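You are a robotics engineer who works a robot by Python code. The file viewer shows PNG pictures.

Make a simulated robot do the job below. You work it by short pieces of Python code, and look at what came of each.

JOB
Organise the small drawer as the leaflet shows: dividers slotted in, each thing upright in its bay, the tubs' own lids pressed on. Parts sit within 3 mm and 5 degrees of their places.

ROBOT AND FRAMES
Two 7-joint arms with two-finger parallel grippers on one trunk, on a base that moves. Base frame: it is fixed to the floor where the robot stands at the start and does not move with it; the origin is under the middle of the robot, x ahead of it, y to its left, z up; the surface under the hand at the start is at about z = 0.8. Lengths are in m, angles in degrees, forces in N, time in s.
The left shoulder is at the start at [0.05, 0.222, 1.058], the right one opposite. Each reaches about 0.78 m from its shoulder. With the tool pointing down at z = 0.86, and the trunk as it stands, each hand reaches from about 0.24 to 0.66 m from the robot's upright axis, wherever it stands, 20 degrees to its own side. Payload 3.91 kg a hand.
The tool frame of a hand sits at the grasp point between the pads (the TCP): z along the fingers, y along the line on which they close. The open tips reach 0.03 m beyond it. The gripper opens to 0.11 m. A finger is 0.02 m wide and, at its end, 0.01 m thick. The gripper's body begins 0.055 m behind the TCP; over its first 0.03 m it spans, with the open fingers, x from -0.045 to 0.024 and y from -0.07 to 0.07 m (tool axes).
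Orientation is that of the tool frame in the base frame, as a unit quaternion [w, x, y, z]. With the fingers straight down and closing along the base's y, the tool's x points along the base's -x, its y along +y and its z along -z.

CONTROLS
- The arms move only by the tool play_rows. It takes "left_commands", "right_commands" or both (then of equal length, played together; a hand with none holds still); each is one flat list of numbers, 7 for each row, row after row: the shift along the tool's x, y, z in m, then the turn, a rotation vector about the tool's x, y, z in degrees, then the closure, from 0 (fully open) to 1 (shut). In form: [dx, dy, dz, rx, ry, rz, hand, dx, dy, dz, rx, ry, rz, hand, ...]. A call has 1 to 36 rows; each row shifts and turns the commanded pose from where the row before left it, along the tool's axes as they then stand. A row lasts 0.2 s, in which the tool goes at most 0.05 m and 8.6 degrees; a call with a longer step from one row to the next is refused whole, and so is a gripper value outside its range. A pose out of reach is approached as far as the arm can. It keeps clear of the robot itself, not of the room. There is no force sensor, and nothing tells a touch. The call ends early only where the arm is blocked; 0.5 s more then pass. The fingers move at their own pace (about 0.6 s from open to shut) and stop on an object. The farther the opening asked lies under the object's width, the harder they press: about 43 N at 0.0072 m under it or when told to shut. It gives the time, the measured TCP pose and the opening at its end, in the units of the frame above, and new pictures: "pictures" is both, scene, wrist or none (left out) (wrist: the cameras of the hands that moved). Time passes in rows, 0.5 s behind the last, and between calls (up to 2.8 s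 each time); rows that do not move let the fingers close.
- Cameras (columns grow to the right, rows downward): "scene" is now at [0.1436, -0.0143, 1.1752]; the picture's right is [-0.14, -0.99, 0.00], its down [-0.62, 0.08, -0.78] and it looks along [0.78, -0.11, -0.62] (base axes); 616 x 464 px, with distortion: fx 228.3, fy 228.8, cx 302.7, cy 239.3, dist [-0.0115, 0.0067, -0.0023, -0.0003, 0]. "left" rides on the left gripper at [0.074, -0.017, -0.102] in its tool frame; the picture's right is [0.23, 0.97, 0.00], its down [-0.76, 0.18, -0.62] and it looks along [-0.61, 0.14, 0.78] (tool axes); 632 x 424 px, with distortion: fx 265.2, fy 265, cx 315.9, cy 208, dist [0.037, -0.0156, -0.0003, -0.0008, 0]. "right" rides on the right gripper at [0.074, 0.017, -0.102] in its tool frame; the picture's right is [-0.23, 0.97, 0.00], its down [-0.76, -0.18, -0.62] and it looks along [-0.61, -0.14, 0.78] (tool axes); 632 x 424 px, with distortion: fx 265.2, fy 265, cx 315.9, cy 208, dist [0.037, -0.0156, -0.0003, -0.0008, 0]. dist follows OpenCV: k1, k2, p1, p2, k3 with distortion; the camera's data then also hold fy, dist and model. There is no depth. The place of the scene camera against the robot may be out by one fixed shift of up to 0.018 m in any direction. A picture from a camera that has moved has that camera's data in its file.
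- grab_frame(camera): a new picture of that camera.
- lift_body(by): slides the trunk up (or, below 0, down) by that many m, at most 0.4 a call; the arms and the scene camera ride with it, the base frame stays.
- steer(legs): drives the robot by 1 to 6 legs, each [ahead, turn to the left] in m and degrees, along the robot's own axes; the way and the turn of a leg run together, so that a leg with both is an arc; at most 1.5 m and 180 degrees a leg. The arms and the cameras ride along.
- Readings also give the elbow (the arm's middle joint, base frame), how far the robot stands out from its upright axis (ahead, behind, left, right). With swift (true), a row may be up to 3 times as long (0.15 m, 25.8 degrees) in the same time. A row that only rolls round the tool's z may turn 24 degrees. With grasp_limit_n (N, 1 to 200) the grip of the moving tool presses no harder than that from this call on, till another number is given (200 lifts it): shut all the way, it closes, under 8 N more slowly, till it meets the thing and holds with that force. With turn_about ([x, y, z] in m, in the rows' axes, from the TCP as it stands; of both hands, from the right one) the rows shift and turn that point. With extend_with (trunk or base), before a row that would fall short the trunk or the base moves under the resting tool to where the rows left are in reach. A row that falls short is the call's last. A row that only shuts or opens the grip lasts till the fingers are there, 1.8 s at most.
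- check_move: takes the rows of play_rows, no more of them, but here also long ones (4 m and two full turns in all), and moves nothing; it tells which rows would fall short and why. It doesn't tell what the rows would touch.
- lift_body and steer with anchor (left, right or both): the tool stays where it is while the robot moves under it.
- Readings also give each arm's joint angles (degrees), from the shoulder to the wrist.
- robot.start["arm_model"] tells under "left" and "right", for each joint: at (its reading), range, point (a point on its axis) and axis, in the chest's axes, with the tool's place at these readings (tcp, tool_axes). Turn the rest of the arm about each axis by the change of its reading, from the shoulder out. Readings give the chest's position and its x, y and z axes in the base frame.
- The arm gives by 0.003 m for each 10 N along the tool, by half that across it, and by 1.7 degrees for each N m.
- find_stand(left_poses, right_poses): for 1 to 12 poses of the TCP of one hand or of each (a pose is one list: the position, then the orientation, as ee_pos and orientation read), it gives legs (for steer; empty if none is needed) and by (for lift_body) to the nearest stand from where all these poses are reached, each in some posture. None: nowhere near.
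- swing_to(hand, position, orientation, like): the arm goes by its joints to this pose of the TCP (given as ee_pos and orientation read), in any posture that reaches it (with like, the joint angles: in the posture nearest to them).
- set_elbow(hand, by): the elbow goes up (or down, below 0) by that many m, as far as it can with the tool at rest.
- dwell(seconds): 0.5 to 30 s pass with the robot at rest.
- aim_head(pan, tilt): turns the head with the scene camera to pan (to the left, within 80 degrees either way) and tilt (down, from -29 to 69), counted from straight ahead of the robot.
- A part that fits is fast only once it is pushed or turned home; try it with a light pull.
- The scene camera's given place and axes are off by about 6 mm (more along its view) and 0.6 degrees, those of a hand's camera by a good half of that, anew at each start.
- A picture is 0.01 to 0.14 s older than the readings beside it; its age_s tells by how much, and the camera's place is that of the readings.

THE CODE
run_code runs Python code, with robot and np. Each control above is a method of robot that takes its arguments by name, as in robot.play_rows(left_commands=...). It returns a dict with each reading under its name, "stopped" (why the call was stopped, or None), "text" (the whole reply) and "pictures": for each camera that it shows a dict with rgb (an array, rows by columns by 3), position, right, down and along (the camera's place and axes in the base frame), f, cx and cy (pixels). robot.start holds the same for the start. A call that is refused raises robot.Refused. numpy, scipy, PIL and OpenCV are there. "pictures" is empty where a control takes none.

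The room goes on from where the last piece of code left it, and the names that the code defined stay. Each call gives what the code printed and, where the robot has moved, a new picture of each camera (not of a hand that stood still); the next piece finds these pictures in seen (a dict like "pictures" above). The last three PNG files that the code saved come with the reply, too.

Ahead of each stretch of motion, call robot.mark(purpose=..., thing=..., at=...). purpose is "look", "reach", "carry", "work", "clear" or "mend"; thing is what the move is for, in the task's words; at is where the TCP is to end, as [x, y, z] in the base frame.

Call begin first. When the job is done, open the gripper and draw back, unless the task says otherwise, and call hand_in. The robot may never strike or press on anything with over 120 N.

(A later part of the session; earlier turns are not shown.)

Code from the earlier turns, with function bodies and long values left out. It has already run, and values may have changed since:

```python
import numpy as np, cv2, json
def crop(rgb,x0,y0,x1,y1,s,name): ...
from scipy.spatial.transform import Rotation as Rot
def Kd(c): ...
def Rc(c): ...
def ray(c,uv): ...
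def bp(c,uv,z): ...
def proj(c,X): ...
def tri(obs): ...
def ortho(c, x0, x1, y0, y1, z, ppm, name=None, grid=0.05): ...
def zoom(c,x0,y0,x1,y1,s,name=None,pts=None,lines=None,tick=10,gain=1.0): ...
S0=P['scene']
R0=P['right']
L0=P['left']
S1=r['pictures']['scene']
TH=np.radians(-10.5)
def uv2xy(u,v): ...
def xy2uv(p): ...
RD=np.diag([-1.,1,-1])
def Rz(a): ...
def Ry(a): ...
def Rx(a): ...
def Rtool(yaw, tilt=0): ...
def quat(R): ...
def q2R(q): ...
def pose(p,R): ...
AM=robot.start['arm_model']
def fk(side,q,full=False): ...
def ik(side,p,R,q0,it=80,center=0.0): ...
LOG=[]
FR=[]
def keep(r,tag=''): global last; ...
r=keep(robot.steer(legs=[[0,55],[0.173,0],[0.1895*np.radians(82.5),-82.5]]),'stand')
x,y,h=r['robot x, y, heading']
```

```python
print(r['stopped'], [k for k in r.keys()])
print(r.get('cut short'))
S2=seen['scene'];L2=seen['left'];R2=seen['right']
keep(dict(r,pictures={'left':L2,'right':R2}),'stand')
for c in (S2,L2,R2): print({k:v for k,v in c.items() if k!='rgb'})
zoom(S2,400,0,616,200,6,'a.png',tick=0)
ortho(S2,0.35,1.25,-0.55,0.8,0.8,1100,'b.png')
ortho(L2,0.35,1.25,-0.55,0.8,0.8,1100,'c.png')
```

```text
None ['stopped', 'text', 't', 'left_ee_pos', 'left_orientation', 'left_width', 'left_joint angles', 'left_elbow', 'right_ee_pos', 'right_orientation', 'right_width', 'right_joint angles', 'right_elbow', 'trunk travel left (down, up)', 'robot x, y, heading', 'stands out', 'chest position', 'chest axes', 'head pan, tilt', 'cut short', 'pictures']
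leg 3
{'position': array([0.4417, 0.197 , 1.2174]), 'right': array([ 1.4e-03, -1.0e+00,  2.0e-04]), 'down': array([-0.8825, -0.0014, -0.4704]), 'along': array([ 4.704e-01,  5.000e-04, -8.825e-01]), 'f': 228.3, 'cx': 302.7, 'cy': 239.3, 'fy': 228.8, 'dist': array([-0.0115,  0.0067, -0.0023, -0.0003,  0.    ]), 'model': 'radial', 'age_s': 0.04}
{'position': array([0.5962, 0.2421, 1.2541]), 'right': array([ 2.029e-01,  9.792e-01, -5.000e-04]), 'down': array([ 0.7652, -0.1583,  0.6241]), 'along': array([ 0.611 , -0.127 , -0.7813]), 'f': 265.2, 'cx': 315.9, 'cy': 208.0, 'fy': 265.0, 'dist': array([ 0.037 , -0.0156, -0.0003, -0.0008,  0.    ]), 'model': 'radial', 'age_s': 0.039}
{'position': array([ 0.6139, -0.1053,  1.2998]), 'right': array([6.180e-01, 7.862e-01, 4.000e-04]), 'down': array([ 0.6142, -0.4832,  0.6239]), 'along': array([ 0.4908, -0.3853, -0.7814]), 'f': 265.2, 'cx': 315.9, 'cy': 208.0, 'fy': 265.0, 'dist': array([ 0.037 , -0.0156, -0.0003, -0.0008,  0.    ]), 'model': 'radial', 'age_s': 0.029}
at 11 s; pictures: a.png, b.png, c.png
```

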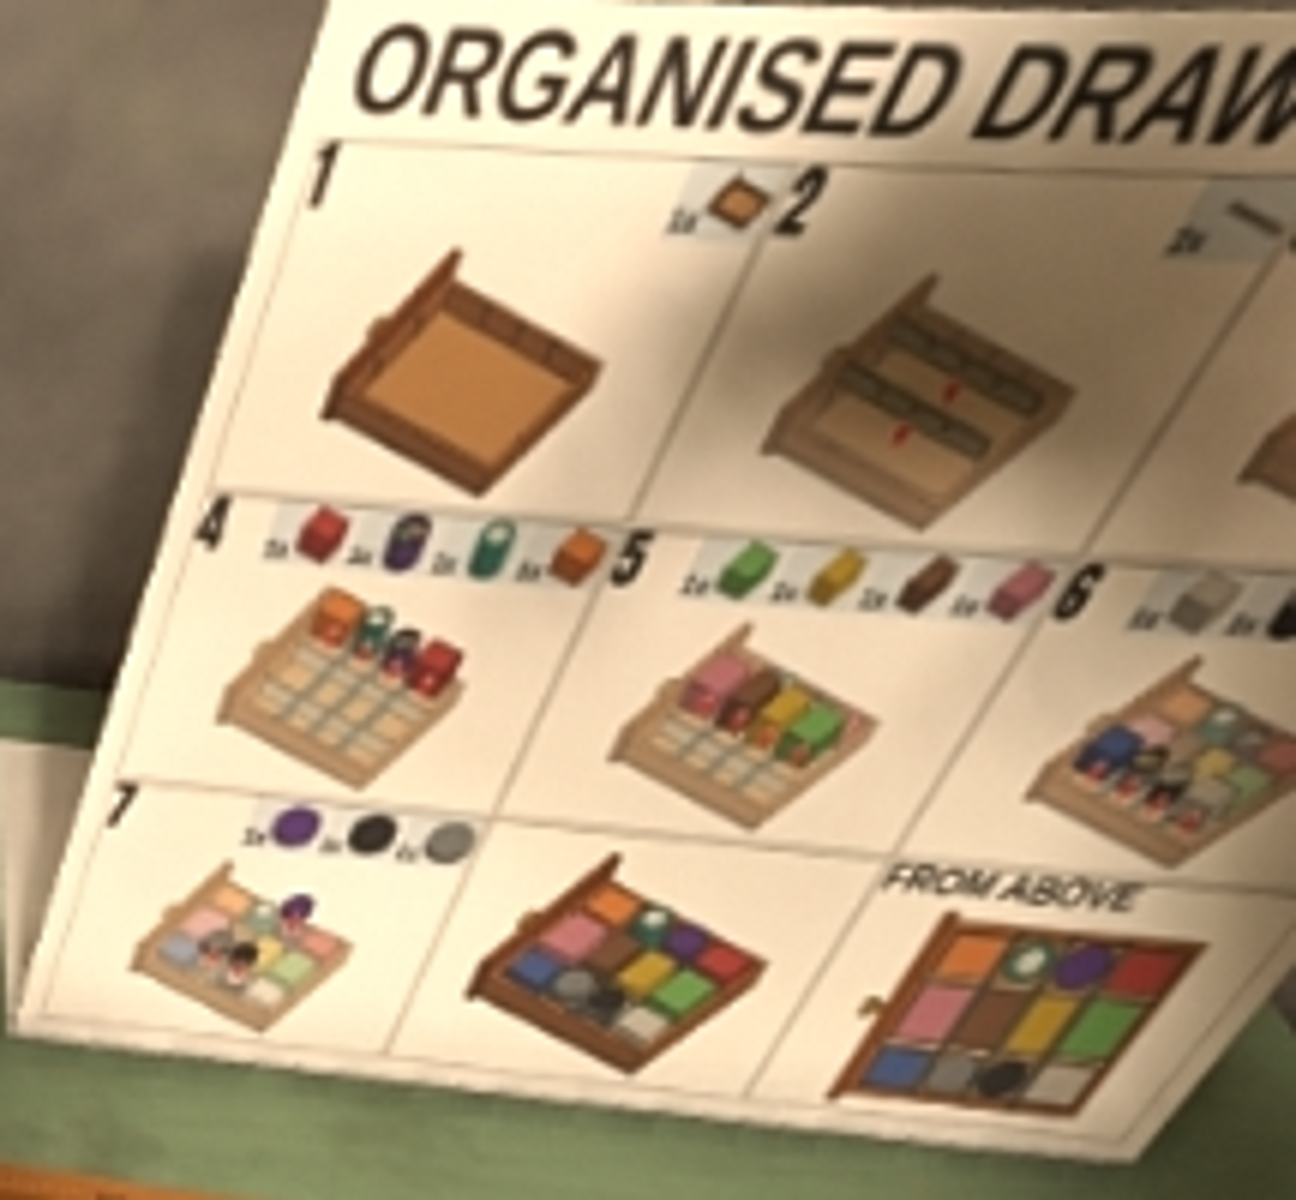

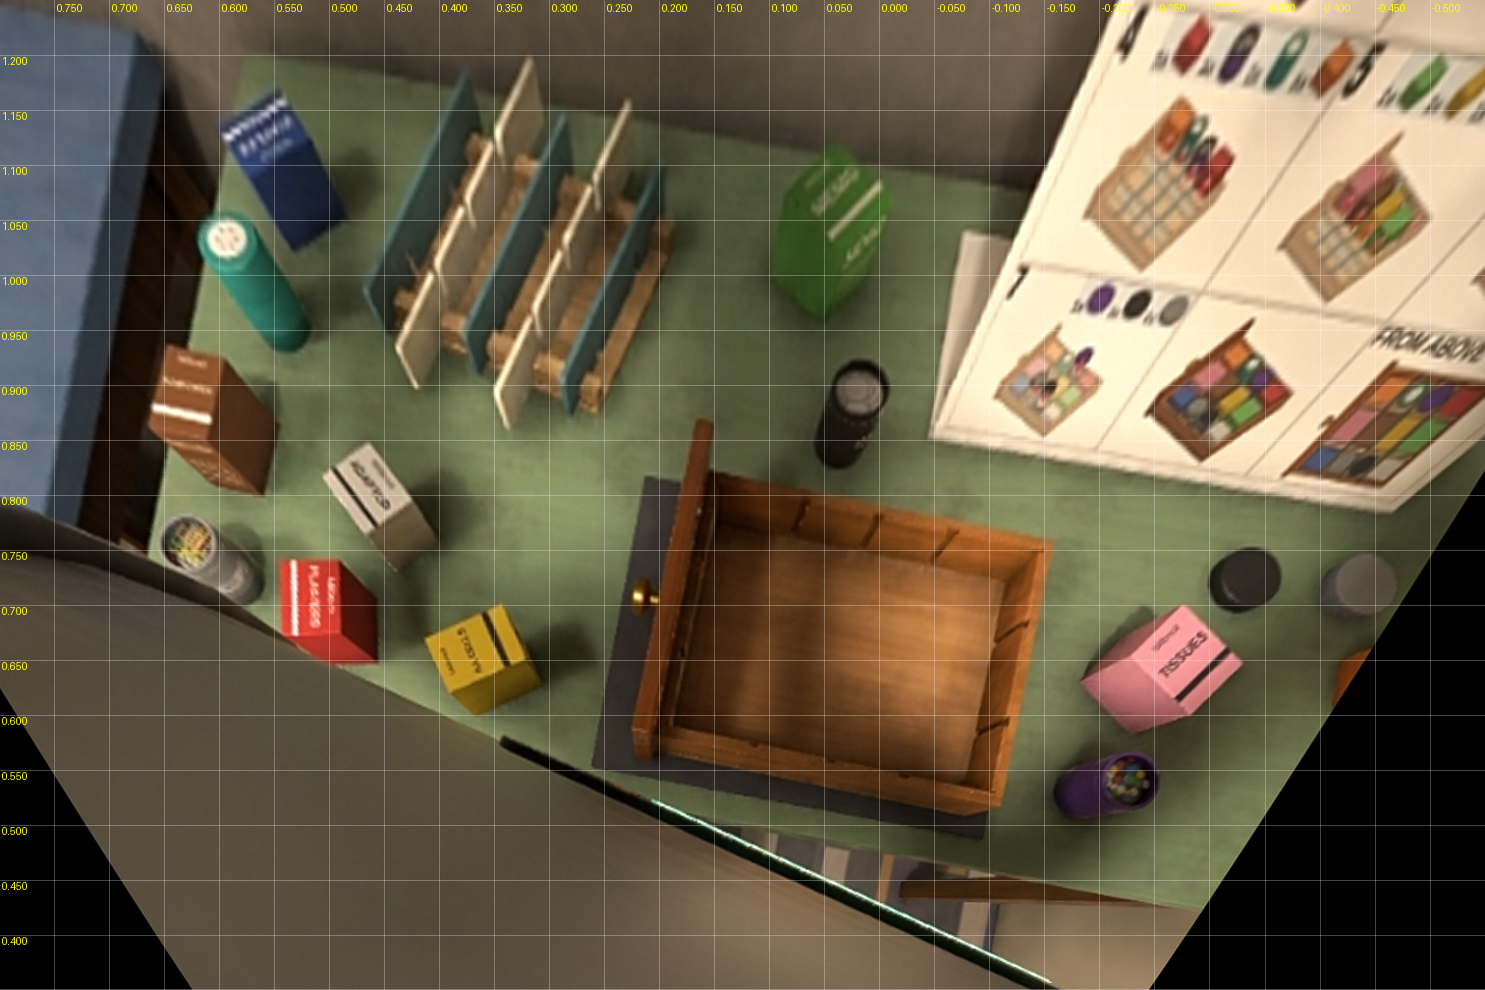

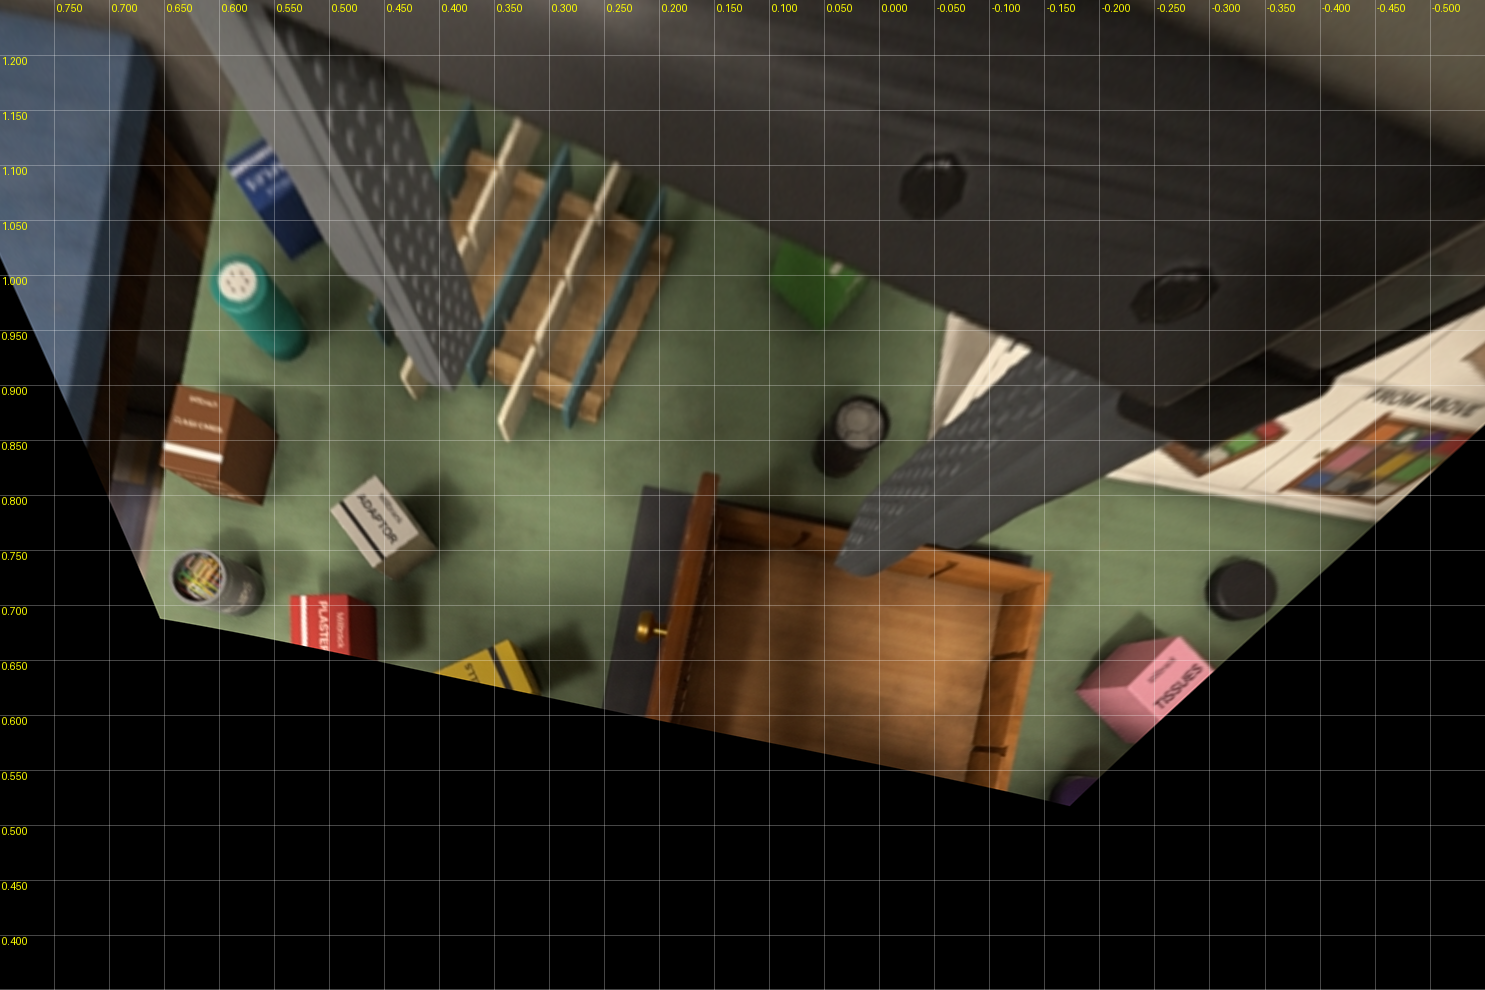

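```python
from scipy.spatial.transform import Slerp
CMD={}
def sync(side,r=None):
    r=r or last
    CMD[side]=dict(p=np.array(r[side+'_ee_pos'],float),R=q2R(r[side+'_orientation']),g=CMD.get(side,{}).get('g',0.0))
sync('left');sync('right')
def W2G(w): return float(np.clip(1-w/0.11,0,1))
def path(side,wps,vmax=0.046,wmax=8.0,blend=0.03,ease=True):
    """wps: dicts p,R,g,(v: m per row on the leg). returns list of (p,R,g) per row"""
    c=CMD[side]; pts=[dict(c)]
    for w in wps:
        d=dict(pts[-1]); d.pop('v',None); d.pop('b',None); d.update(w); d['p']=np.array(d['p'],float); pts.append(d)
    # dense sampling with row cost
    Ps=[pts[0]['p']];Rs=[pts[0]['R']];Gs=[pts[0]['g']];T=[0.]
    knots=[0.]
    for a,b in zip(pts[:-1],pts[1:]):
        L=np.linalg.norm(b['p']-a['p']); rv=Rot.from_matrix(a['R'].T@b['R']).as_rotvec(); A=np.degrees(np.linalg.norm(rv))
        dur=max(L/b.get('v',vmax),A/wmax,b.get('n',0) if 'n' in b else 0,1e-3)
        n=max(2,int(dur*20))
        for k in range(1,n+1):
            s=k/n;Ps.append(a['p']+(b['p']-a['p'])*s);Rs.append(a['R']@Rot.from_rotvec(rv*s).as_matrix());Gs.append(a['g']+(b['g']-a['g'])*s);T.append(knots[-1]+dur*s)
        knots.append(knots[-1]+dur)
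    Ps=np.array(Ps);T=np.array(T);Gs=np.array(Gs);sl=Slerp(T,Rot.from_matrix(np.array(Rs)))
    tot=T[-1]; w=1.0 if (ease and tot>1.5) else 0.0
    N=max(1,int(np.ceil(tot+w-1e-6))); out=[]
    for k in range(1,N+1):
        t=k*(tot+w)/N
        ts=np.clip(t-np.linspace(0,w,9),0,tot) if k<N else np.array([tot])
        p=np.stack([np.interp(ts,T,Ps[:,i]) for i in range(3)],1).mean(0)
        out.append((p,sl(ts).mean().as_matrix(),float(np.interp(ts,T,Gs).mean())))
    return out
def torows(side,seq):
    p=CMD[side]['p'];R=CMD[side]['R'];rows=[]
    for (p2,R2,g) in seq:
        rows+=list(R.T@(p2-p))+list(np.degrees(Rot.from_matrix(R.T@R2).as_rotvec()))+[float(np.clip(g,0,1))]
        p,R=p2,R2
    return [float(x) for x in rows]
def hold(seq,n,g=None):
    p,R,g0=seq[-1]; return seq+[(p,R,g0 if g is None else g)]*n
def here(side): c=CMD[side]; return (c['p'],c['R'],c['g'])
def err(side,r=None):
    r=r or last;c=CMD[side]
    return ((np.array(r[side+'_ee_pos'])-c['p'])*1000).round(1), np.degrees(Rot.from_matrix(q2R(r[side+'_orientation'])@c['R'].T).as_rotvec()).round(2)
def play(left=None,right=None,tag='',pictures='both',check=False,**kw):
    seqs={s:q for s,q in(('left',left),('right',right)) if q}
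    n=max(len(q) for q in seqs.values())
    seqs={s:hold(q,n-len(q)) for s,q in seqs.items()}
    if check:
        o=robot.check_move(**{s+'_commands':torows(s,q) for s,q in seqs.items()}); print(n,'rows:',o['text']); return o
    assert n<=36,n
    a={s+'_commands':torows(s,q) for s,q in seqs.items()}
    if pictures: a['pictures']=pictures
    r=robot.play_rows(**a,**kw)
    for s,q in seqs.items(): CMD[s]=dict(p=q[-1][0].copy(),R=q[-1][1].copy(),g=q[-1][2])
    r['cmd']={s:dict(CMD[s]) for s in CMD}
    keep(r,tag)
    known={'stopped','text','t','trunk travel left (down, up)','robot x, y, heading','stands out','chest position','chest axes','head pan, tilt','pictures','cmd'}
    extra={k:v for k,v in r.items() if k not in known and not k.startswith(('left_','right_'))}
    print(tag,'rows',n,'t',r['t'],'stopped',r['stopped'],extra,'chest',r['chest position'])
    for s in seqs: print('  ',s,r[s+'_ee_pos'],'err',*err(s),'w',r[s+'_width'],'q',r[s+'_joint angles'])
    return r
def tochest(p,R,r=None):
    r=r or last; C=np.array(r['chest axes']).T; return C.T@(np.array(p)-r['chest position']),C.T@R
def simik(side,seq,q0=None):
    q=np.array(q0 if q0 is not None else last[side+'_joint angles'],float);worst=0
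    for p,R,g in seq:
        q,e=ik(side,*tochest(p,R),q);worst=max(worst,e)
    return q.round(0),round(worst,4)
def UV(u,v,z): return np.r_[uv2xy(u,v),z]
sl=path('left',[dict(p=[0.87,0.325,1.02],R=Rtool(-23.5))])
sr=path('right',[dict(p=UV(0.615,-0.015,0.99),R=Rtool(79.5,30))])
print(simik('left',sl),simik('right',sr))
play(left=sl,right=sr,check=True)
for yaw in(-100.5,79.5):
    s=path('left',[dict(p=[0.975,0.285,0.95],R=Rtool(-23.5)),dict(p=[0.975,0.285,0.855]),dict(p=[0.975,0.285,0.96]),dict(p=UV(0.66,0.17,0.96),R=Rtool(yaw)),dict(p=UV(0.66,0.17,0.85))])
    print(yaw,simik('left',s))
```

```text
(array([  86.,   62.,  -71.,   98.,  -90.,  106., -142.]), np.float64(0.0)) (array([  56.,   39.,  -33.,  131.,  -87.,  115., -172.]), np.float64(0.1526))
15 rows: right hand would fall short: row 8, 9, 10, 11, 12, 13, 14, 15 (row 8: joint 6, 7 at its end (1 is at the shoulder); short by 0.007 m and 4.0 degrees; another posture of the arm reaches the last pose; with extend_with the robot looks for a place from which the rows are in reach)
-100.5 (array([  78.,   15.,  -94.,   97., -103.,   85., -172.]), np.float64(0.0))
79.5 (array([  69.,   15.,  -84.,   97., -110.,   93.,    6.]), np.float64(0.0))
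at 11 s; pictures: scene
```

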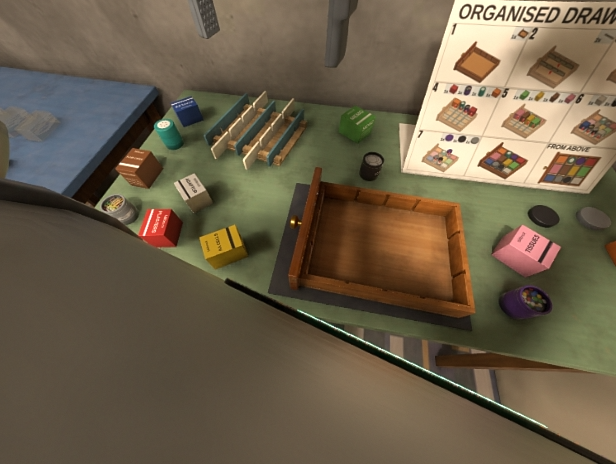

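```python
sl=path('left',[dict(p=[0.87,0.325,1.02],R=Rtool(-23.5))])
sr=path('right',[dict(p=UV(0.575,-0.04,0.99),R=Rtool(5),g=W2G(0.07))])
o=play(left=sl,right=sr,check=True)
if 'short' not in o['text']:
    robot.mark(purpose="reach",thing="long divider",at=[0.87,0.325,1.02])
    r=play(left=sl,right=sr,tag='rack1')
```

```text
7 rows: every row is in reach
rack1 rows 7 t 12.5 stopped None {"left joints allow a turn about the tool's z of": [30.0, -310.0], "right joints allow a turn about the tool's z of": [320.0, -20.0]} chest [0.3301, 0.2145, 1.1353]
   left [0.8674, 0.3219, 1.0171] err [-2.6 -3.1 -2.9] [ 0.11 -0.02 -0.04] w 0.11 q [100.4, 62.8, -90.0, 98.7, -83.9, 98.4, -142.2]
   right [0.5564, -0.1438, 0.9898] err [-1.7  0.3 -0.2] [ 0.   -0.11  0.04] w 0.0701 q [108.1, 61.4, -101.3, 124.4, -80.4, 89.0, -147.8]
at 13 s; pictures: scene, right, left
```

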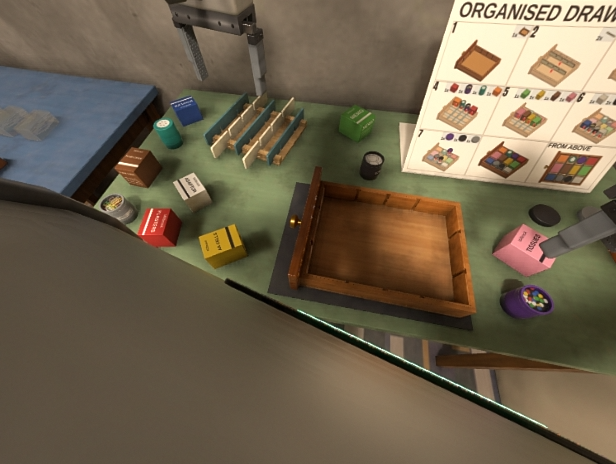

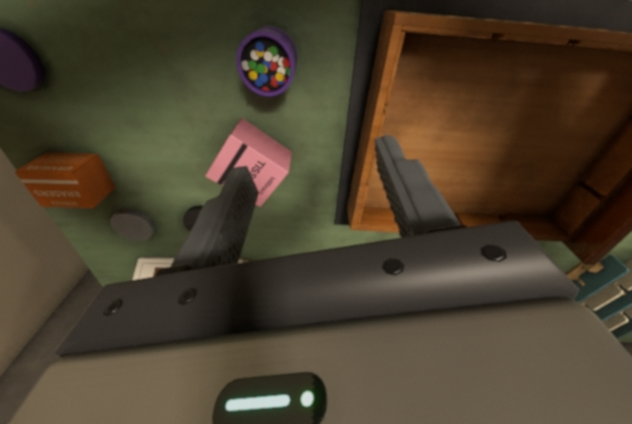

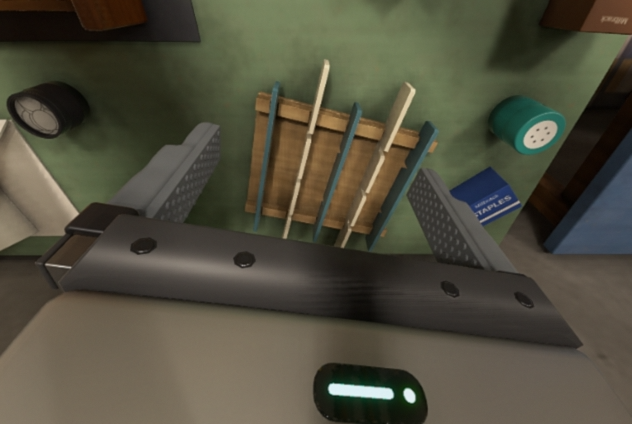

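```python
def info(c): return {k:(np.round(v,4).tolist() if isinstance(v,np.ndarray) else v) for k,v in c.items() if k in('position','right','down','along','age_s')}
for s in('left','right'):
    print(s,info(r['pictures'][s]));print(s,info(seen[s]))
g=robot.grab_frame(camera='left'); print(g.keys()); print(g['text']); print(info(g['pictures']['left']))
for f in FR:
    if f['cam']=='scene':continue
    s=f['cam'];rd=f['rd'];R=q2R(rd[s+'_orientation']);p=np.array(rd[s+'_ee_pos'])
    C=np.array(rd['chest axes']).T;pf,Rf=fk(s,rd[s+'_joint angles']);pf=C@pf+rd['chest position'];Rf=C@Rf
    print(f['tag'],s,'cam-tcp',(R.T@(f['position']-p)*1000).round(1),'cam-fk',(Rf.T@(f['position']-pf)*1000).round(1),'fk-tcp',((pf-p)*1000).round(1),np.degrees(Rot.from_matrix(R.T@Rc(f)).as_rotvec()).round(2),np.degrees(Rot.from_matrix(Rf.T@Rc(f)).as_rotvec()).round(2))
L3=r['pictures']['left'];R3=r['pictures']['right'];S3=r['pictures']['scene']
zoom(L3,230,45,460,260,6,'a.png')
```

```text
left {'position': [0.7929, 0.3355, 1.1189], 'right': [0.1796, 0.9837, -0.0004], 'down': [0.7686, -0.1401, 0.6243], 'along': [0.614, -0.1125, -0.7812], 'age_s': 0.023}
left {'position': [0.7929, 0.3355, 1.1189], 'right': [0.1796, 0.9837, -0.0004], 'down': [0.7686, -0.1401, 0.6243], 'along': [0.614, -0.1125, -0.7812], 'age_s': 0.023}
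right {'position': [0.4796, -0.133, 1.0924], 'right': [0.1402, 0.9901, -0.0025], 'down': [0.7728, -0.1079, 0.6253], 'along': [0.6188, -0.0897, -0.7803], 'age_s': 0.014}
right {'position': [0.4796, -0.133, 1.0924], 'right': [0.1402, 0.9901, -0.0025], 'down': [0.7728, -0.1079, 0.6253], 'along': [0.6188, -0.0897, -0.7803], 'age_s': 0.014}
dict_keys(['stopped', 'text', 'taken', 'pictures'])
taken
{'position': [0.7929, 0.3355, 1.1189], 'right': [0.1796, 0.9837, -0.0004], 'down': [0.7686, -0.1401, 0.6243], 'along': [0.614, -0.1125, -0.7812], 'age_s': 0.023}
start right cam-tcp [  75.5   17.5 -101.5] cam-fk [  75.5   16.  -100.5] fk-tcp [0.  1.5 1. ] [-27.43 -34.54  98.7 ] [-27.43 -34.53  98.67]
start left cam-tcp [  73.1  -17.2 -101.2] cam-fk [  74.   -17.2 -101.6] fk-tcp [ 1.  -0.2 -0.4] [-32.4  -26.03  73.69] [-32.47 -25.92  73.63]
stand left cam-tcp [  73.3  -17.1 -101.8] cam-fk [  75.2  -16.8 -102.4] fk-tcp [ 1.6 -1.2 -0.6] [-32.54 -25.87  73.76] [-32.55 -25.83  73.8 ]
stand right cam-tcp [  73.8   16.  -101.6] cam-fk [  74.8   16.4 -103.7] fk-tcp [ 0.7 -0.6 -2.1] [-27.36 -34.5   98.72] [-27.43 -34.58  98.83]
rack1 right cam-tcp [  75.3   17.5 -102.8] cam-fk [  75.2   16.5 -102.9] fk-tcp [-0.3  0.7 -0.2] [-27.29 -34.67  98.66] [-27.41 -34.6   98.58]
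rack1 left cam-tcp [  73.8  -17.1 -101.8] cam-fk [  74.3  -18.4 -101.6] fk-tcp [1.  0.9 0.2] [-32.49 -25.94  73.65] [-32.51 -25.86  73.74]
at 13 s; pictures: a.png
```

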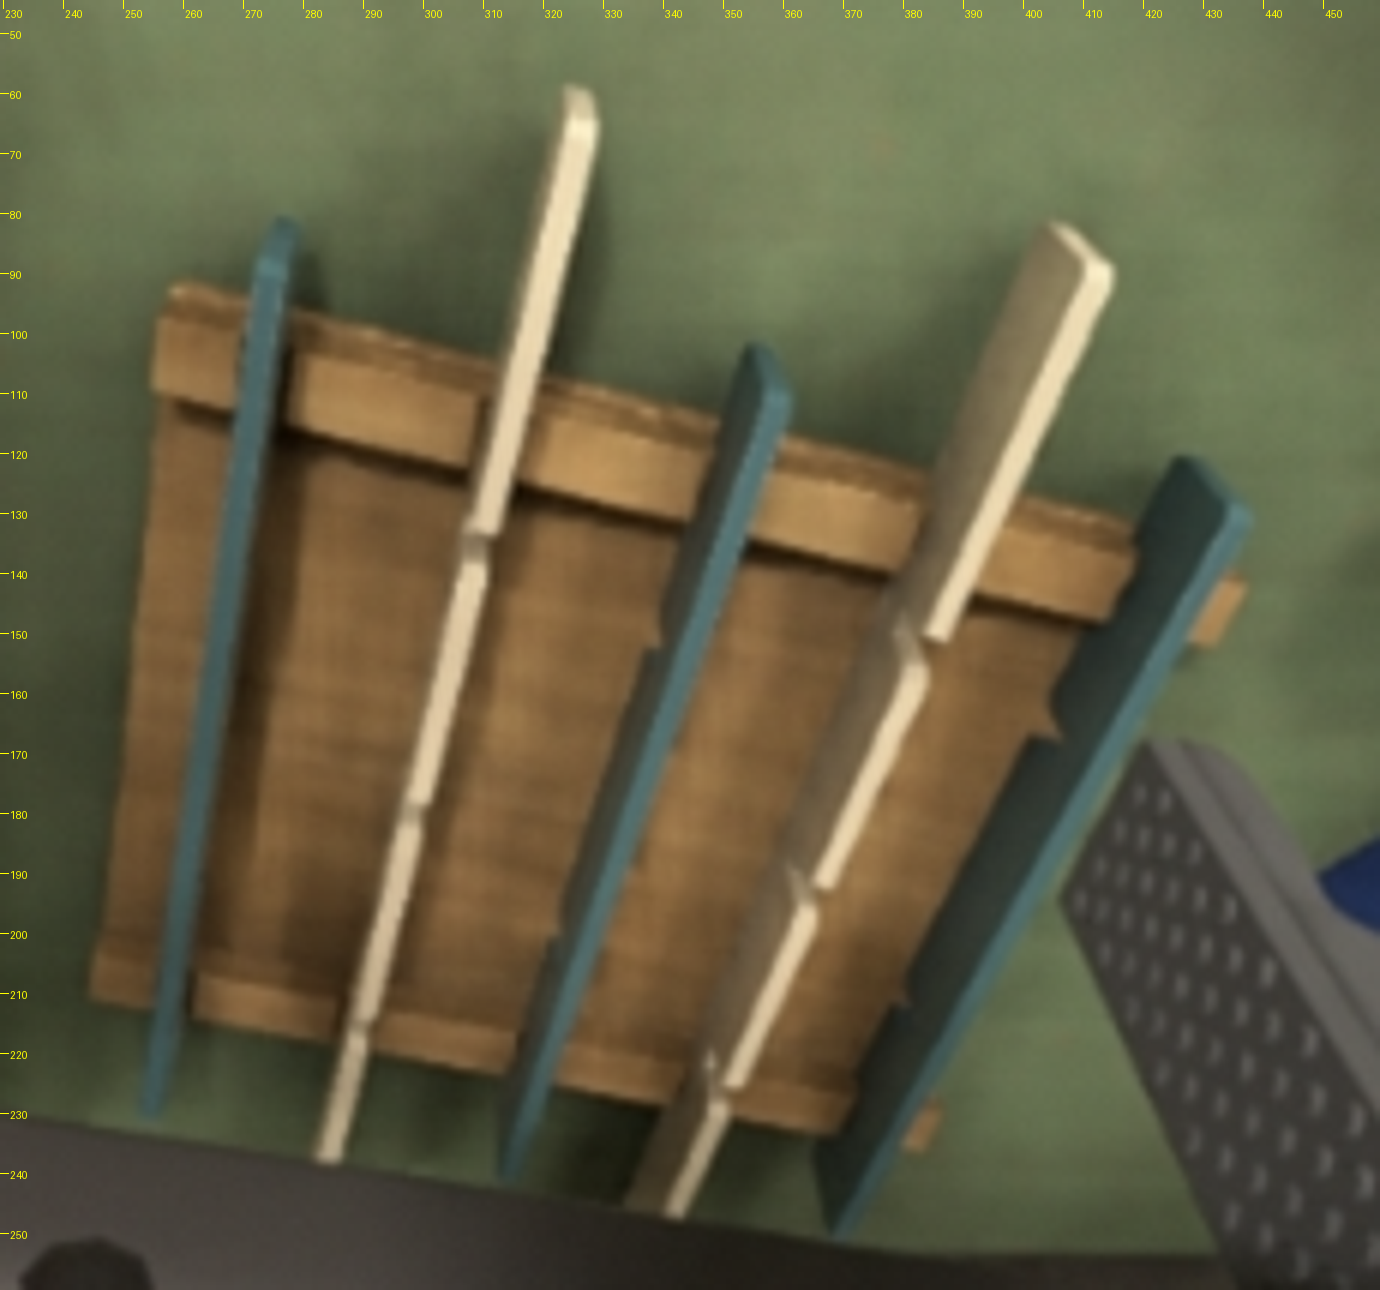

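```python
ortho(L2,0.56,1.12,-0.15,0.66,0.855,1800,'a.png')
ortho(S3,0.47,1.12,-0.35,0.66,0.855,1500,'b.png')
ortho(R2,0.45,1.08,-0.55,0.3,0.855,1600,'c.png')
```

```text
at 13 s; pictures: a.png, b.png, c.png
```

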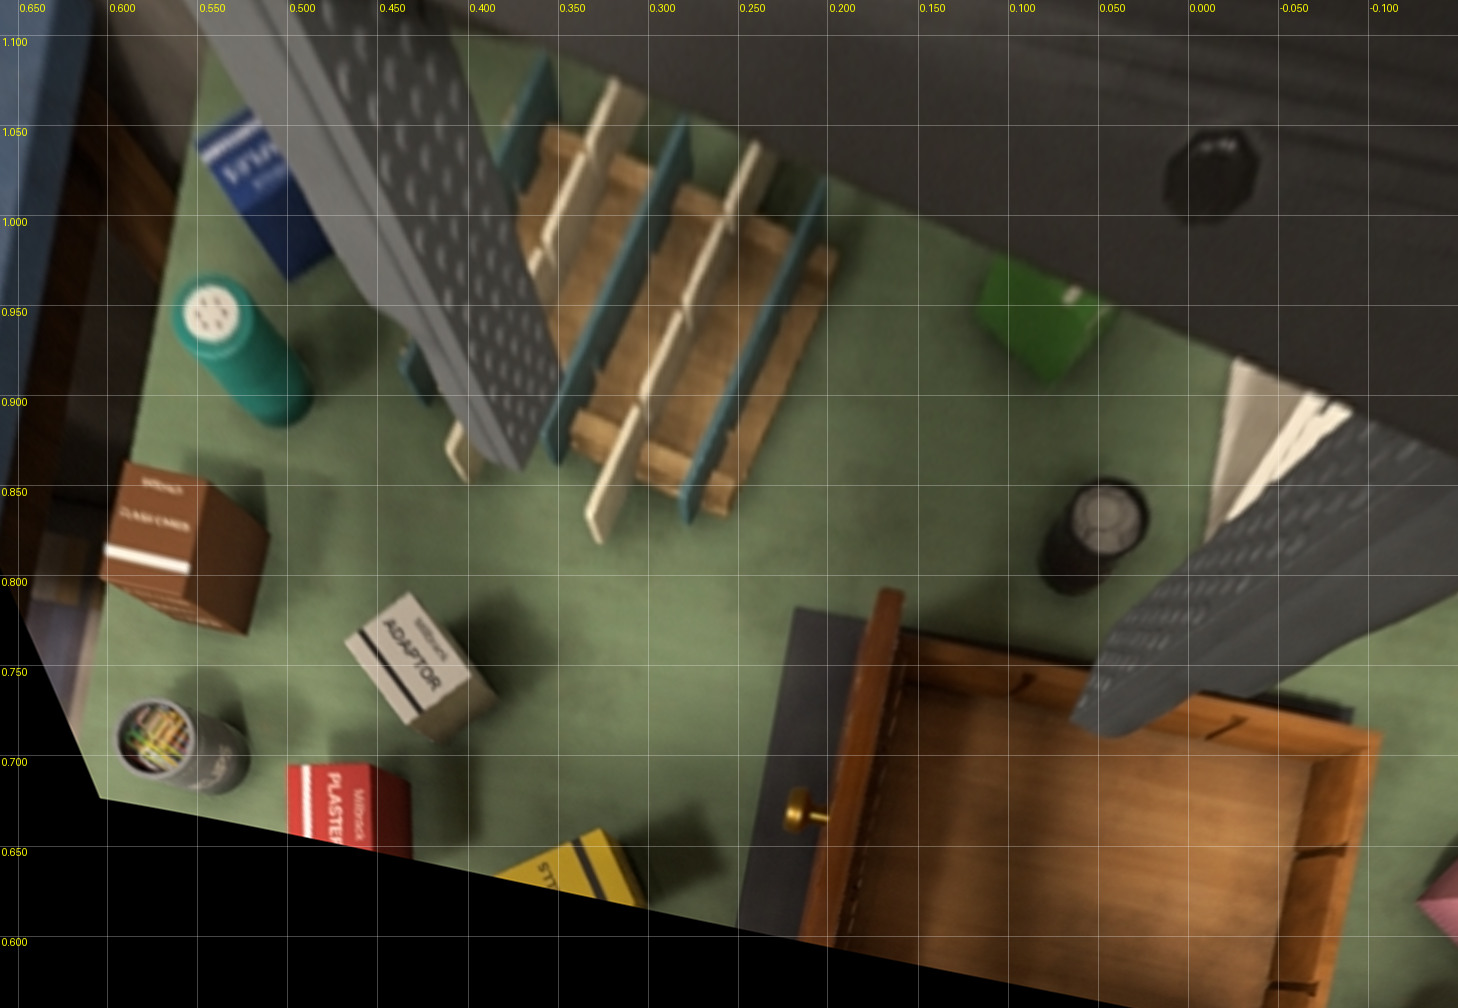

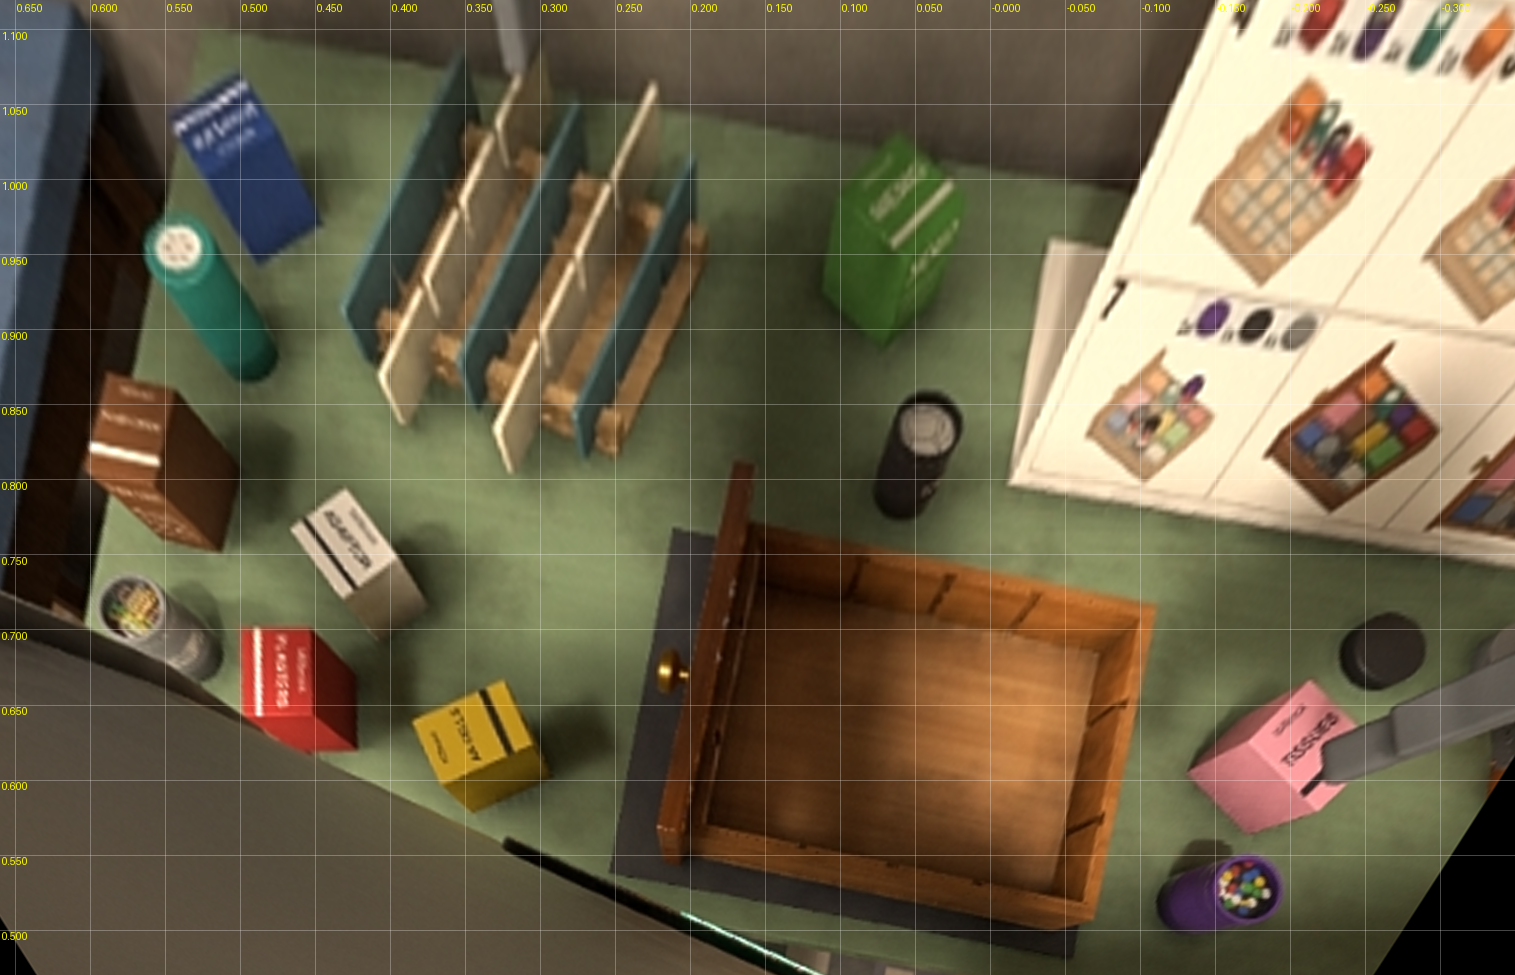

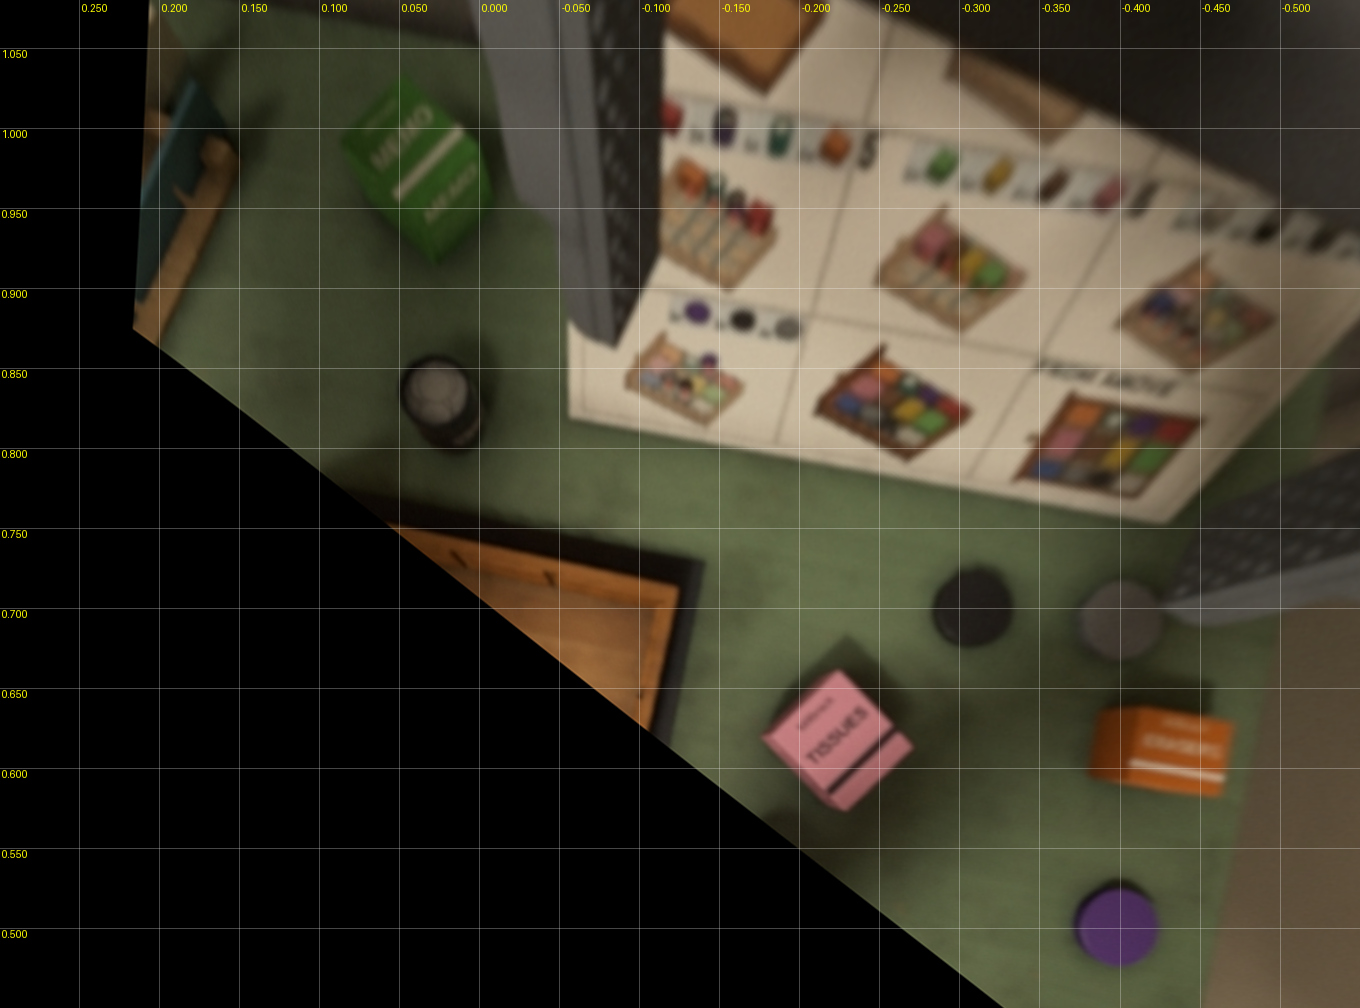

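```python
from scipy.optimize import least_squares
for c,n in((S0,'scene'),(S1,'scene'),(S2,'scene'),(S3,'scene'),(R0,'right'),(R2,'right'),(R3,'right'),(L0,'left'),(L2,'left'),(L3,'left')): c['cam']=n
def mk(c,x1,y1,z,ppm): return lambda px,py:(c,proj(c,np.array([x1-py/ppm,y1-px/ppm,z])))
A=mk(L2,1.12,.66,.855,1800);B=mk(S3,1.12,.66,.855,1500);C=mk(R2,1.08,.3,.855,1600)
s0=mk(S0,1.0,.8,.8,1100);r0=mk(R0,1.0,.8,.8,1100);s1=mk(S1,1.3,1.0,.8,1100);s2=mk(S2,1.25,.8,.8,1100);l2=mk(L2,1.25,.8,.8,1100)
PT=dict(
 matFL=[A(795,607),B(673,529),(L3,np.array([200.,41.5]))],matNL=[B(610,872),s0(589,488),s1(806,823)],matNR=[B(1073,958),s0(982,560),r0(984,574),s1(1194,893)],
 matFR=[A(1354,708),C(706,561),s0(1035,267),r0(1039,282),s1(1246,603),(R3,np.array([335.,224]))],
 rimFR=[A(1382,734),B(1157,604),C(679,587),s0(1028,209),r0(1009,271),s1(1247,535),(R3,np.array([351.,229]))],
 rimNR=[B(1093,920),r0(965,548),(R3,np.array([394.,12]))],
 w1=[A(410,592),B(346,488),s1(551,441)],w2=[A(344,642),B(291,527),s1(506,470)],w3=[A(407,724),B(344,599),s1(551,534)],w4=[A(472,673),B(398,558),s1(597,503)],
 b1=[A(125,461),B(107,373)],b2=[A(207,479),B(176,390)],b3=[A(184,592),B(156,485)],b4=[A(100,573),B(86,467)],bb=[A(247,635),B(222,551),s0(258,219)],
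 r1=[A(288,764),B(241,628),s0(237,226),s1(457,551)],r2=[A(370,764),B(311,628),s0(297,226),s1(517,551)],r3=[B(311,716),s0(297,305),s1(517,631)],rb=[B(357,751),s0(377,387),s1(597,726)],
 p1=[C(838,670),s0(1160,272),s2(1184,605),r0(1137,335),l2(1180,636)],p2=[C(763,738),s0(1107,325),s2(1124,662),l2(1127,689)],p4=[C(913,746),s0(1220,328),s2(1243,663),r0(1196,396)],
 lfL=[B(1009,484),C(569,416),s0(930,160),s1(1143,497)],lfR=[C(1166,523),s0(1391,232),r0(1393,251),s2(1393,513)],
 tab=[s0(1417,669),r0(1411,684)],plid=[C(1118,927),s0(1367,537),r0(1358,561)],
 teal=[A(211,313),B(178,247),s1(397,212),(L3,np.array([540.,134]))],
 ld2=[A(593,514),B(501,428),(L3,np.array([326.5,64.5]))],
 y1=[B(504,681),A(599,828),s1(681,593)],y2=[B(413,720),s1(604,625),s0(383,302)],y3=[B(447,785),s1(641,686),s0(424,365)],yb=[B(474,812),s1(694,776),s0(474,439)])
MOUNT={k:np.zeros(6) for k in('scene','left','right')}
def corr(c,m=None,d=None):
    m=MOUNT[c['cam']] if m is None else m
    d=c.get('d',np.zeros(6)) if d is None else d
    R=Rc(c);t=m+d
    R2_=R@Rot.from_rotvec(t[3:]).as_matrix()
    o=dict(c);o['position']=np.array(c['position'])+R@t[:3];o['right'],o['down'],o['along']=R2_.T;o['raw']=c
    return o
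names=list(PT);X0=np.array([tri(PT[n])[0] for n in names])
SIG=dict(scene=np.r_[.008,.008,.012,[np.radians(.6)]*3],left=np.r_[.0035,.0035,.005,[np.radians(.35)]*3]);SIG['right']=SIG['left']
def res(x):
    M={k:x[6*i:6*i+6] for i,k in enumerate(MOUNT)};X=x[18:].reshape(-1,3);o=[M[k]/SIG[k] for k in M];cc={}
    for n,Xi in zip(names,X):
        for c,uv in PT[n]:
            if id(c) not in cc: cc[id(c)]=corr(c,M[c['cam']])
            o.append((proj(cc[id(c)],Xi)-uv)/0.6)
    return np.concatenate(o)
sol=least_squares(res,np.r_[np.zeros(18),X0.ravel()],loss='soft_l1',x_scale=0.01)
for i,k in enumerate(MOUNT): MOUNT[k]=sol.x[6*i:6*i+6];print(k,(MOUNT[k][:3]*1000).round(1),np.degrees(MOUNT[k][3:]).round(2))
XP=dict(zip(names,sol.x[18:].reshape(-1,3)))
for n in names: print(n,XP[n].round(4),[tuple((proj(corr(c),XP[n])-uv).round(1).tolist()) for c,uv in PT[n]])
```

```text
scene [ 1.2  9.5 -6.3] [0.38 0.14 0.23]
left [-4.1  2.1 -2.9] [-0.1  -0.11  0.24]
right [-1.4  1.4 -4.7] [-0.    0.32  0.01]
matFL [0.8088 0.2098 0.804 ] [(-0.3, 0.4), (0.3, -0.2), (0.3, -0.3)]
matNL [0.5444 0.2598 0.8046] [(-0.0, 0.0), (-0.0, -0.2), (0.0, 0.2)]
matNR [ 0.4768 -0.0926  0.8048] [(-0.1, 0.2), (0.1, -0.1), (0.5, 0.3), (0.5, 0.6)]
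matFR [ 0.743  -0.1421  0.8045] [(0.1, 0.3), (0.7, -0.5), (0.1, -0.2), (0.2, 0.2), (0.6, 0.3), (-0.3, -0.4)]
rimFR [ 0.7142 -0.1213  0.8487] [(-0.0, 0.6), (-0.3, 0.0), (0.7, -1.0), (0.1, 0.1), (-0.2, 0.1), (0.8, -0.2), (-0.3, -0.5)]
rimNR [ 0.4972 -0.0772  0.8463] [(-0.1, 0.8), (6.6, 5.4), (-0.4, -0.1)]
w1 [0.7975 0.4334 0.8475] [(0.1, -0.0), (0.0, 0.1), (0.3, -0.0)]
w2 [0.7682 0.4695 0.8498] [(-0.2, 0.2), (-0.0, 0.2), (-1.0, -0.2)]
w3 [0.722  0.4353 0.847 ] [(-0.1, -0.0), (0.0, -0.2), (-0.4, 0.1)]
w4 [0.7517 0.3991 0.8451] [(0.2, -0.1), (0.1, -0.2), (0.3, 0.1)]
b1 [0.8672 0.5882 0.8565] [(-0.0, 0.0), (-0.1, 0.0)]
b2 [0.8586 0.5443 0.8539] [(-0.0, 0.0), (-0.0, 0.0)]
b3 [0.7958 0.559  0.8521] [(0.1, -0.0), (0.2, -0.0)]
b4 [0.8053 0.6037 0.855 ] [(-0.0, 0.0), (-0.0, 0.0)]
bb [0.7924 0.5576 0.8035] [(0.1, -0.0), (-0.3, 0.3), (1.1, -0.2)]
r1 [0.6981 0.5003 0.8525] [(0.2, -0.1), (0.6, -0.2), (-0.2, 0.1), (0.1, 0.0)]
r2 [0.6979 0.4538 0.8524] [(-0.1, 0.0), (0.2, -0.1), (-0.3, 0.1), (-0.1, 0.0)]
r3 [0.6389 0.4558 0.8503] [(-0.2, 0.1), (0.0, 0.0), (0.3, -0.0)]
rb [0.6395 0.454  0.8021] [(0.2, -0.1), (-0.3, 0.0), (-0.0, 0.1)]
p1 [ 0.6616 -0.2249  0.8493] [(-0.2, 0.1), (0.2, 0.3), (-0.8, -0.5), (0.2, 0.1), (-0.3, -0.1)]
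p2 [ 0.6177 -0.1772  0.8515] [(-0.5, 0.2), (-1.6, 0.1), (0.4, -2.2), (0.4, -0.8)]
p4 [ 0.6131 -0.2725  0.8496] [(-0.1, -0.1), (1.1, 0.9), (-0.0, -0.0), (0.6, 0.6)]
lfL [ 0.8442 -0.0476  0.8034] [(-0.3, -0.5), (-0.7, -0.1), (-0.1, -0.3), (-0.1, 0.0)]
lfR [ 0.7687 -0.4623  0.8075] [(0.1, -0.6), (0.8, -0.3), (-0.2, 0.4), (-0.2, 0.0)]
tab [ 0.3776 -0.4814  0.8037] [(0.1, -0.0), (0.0, -0.0)]
plid [ 0.4884 -0.4292  0.8103] [(-0.3, -0.1), (0.0, 0.5), (0.2, 0.5)]
teal [0.9458 0.536  0.8606] [(-0.4, -0.1), (0.2, 0.2), (-0.2, -0.1), (0.2, 0.1)]
ld2 [0.8454 0.3313 0.8406] [(0.8, -0.3), (-0.9, 0.3), (-0.7, 0.3)]
y1 [0.6609 0.324  0.8533] [(-0.4, -0.2), (-0.4, 0.0), (-0.3, 0.1)]
y2 [0.6339 0.383  0.8546] [(0.5, -0.2), (-0.4, 0.0), (-0.2, 0.1)]
y3 [0.5922 0.3585 0.8501] [(2.8, -0.3), (-0.4, 0.4), (-1.0, -0.2)]
yb [0.5914 0.3645 0.8027] [(-0.1, 0.1), (-0.2, 0.0), (0.3, -0.2)]
at 13 s; pictures: none, as the robot has not moved
```

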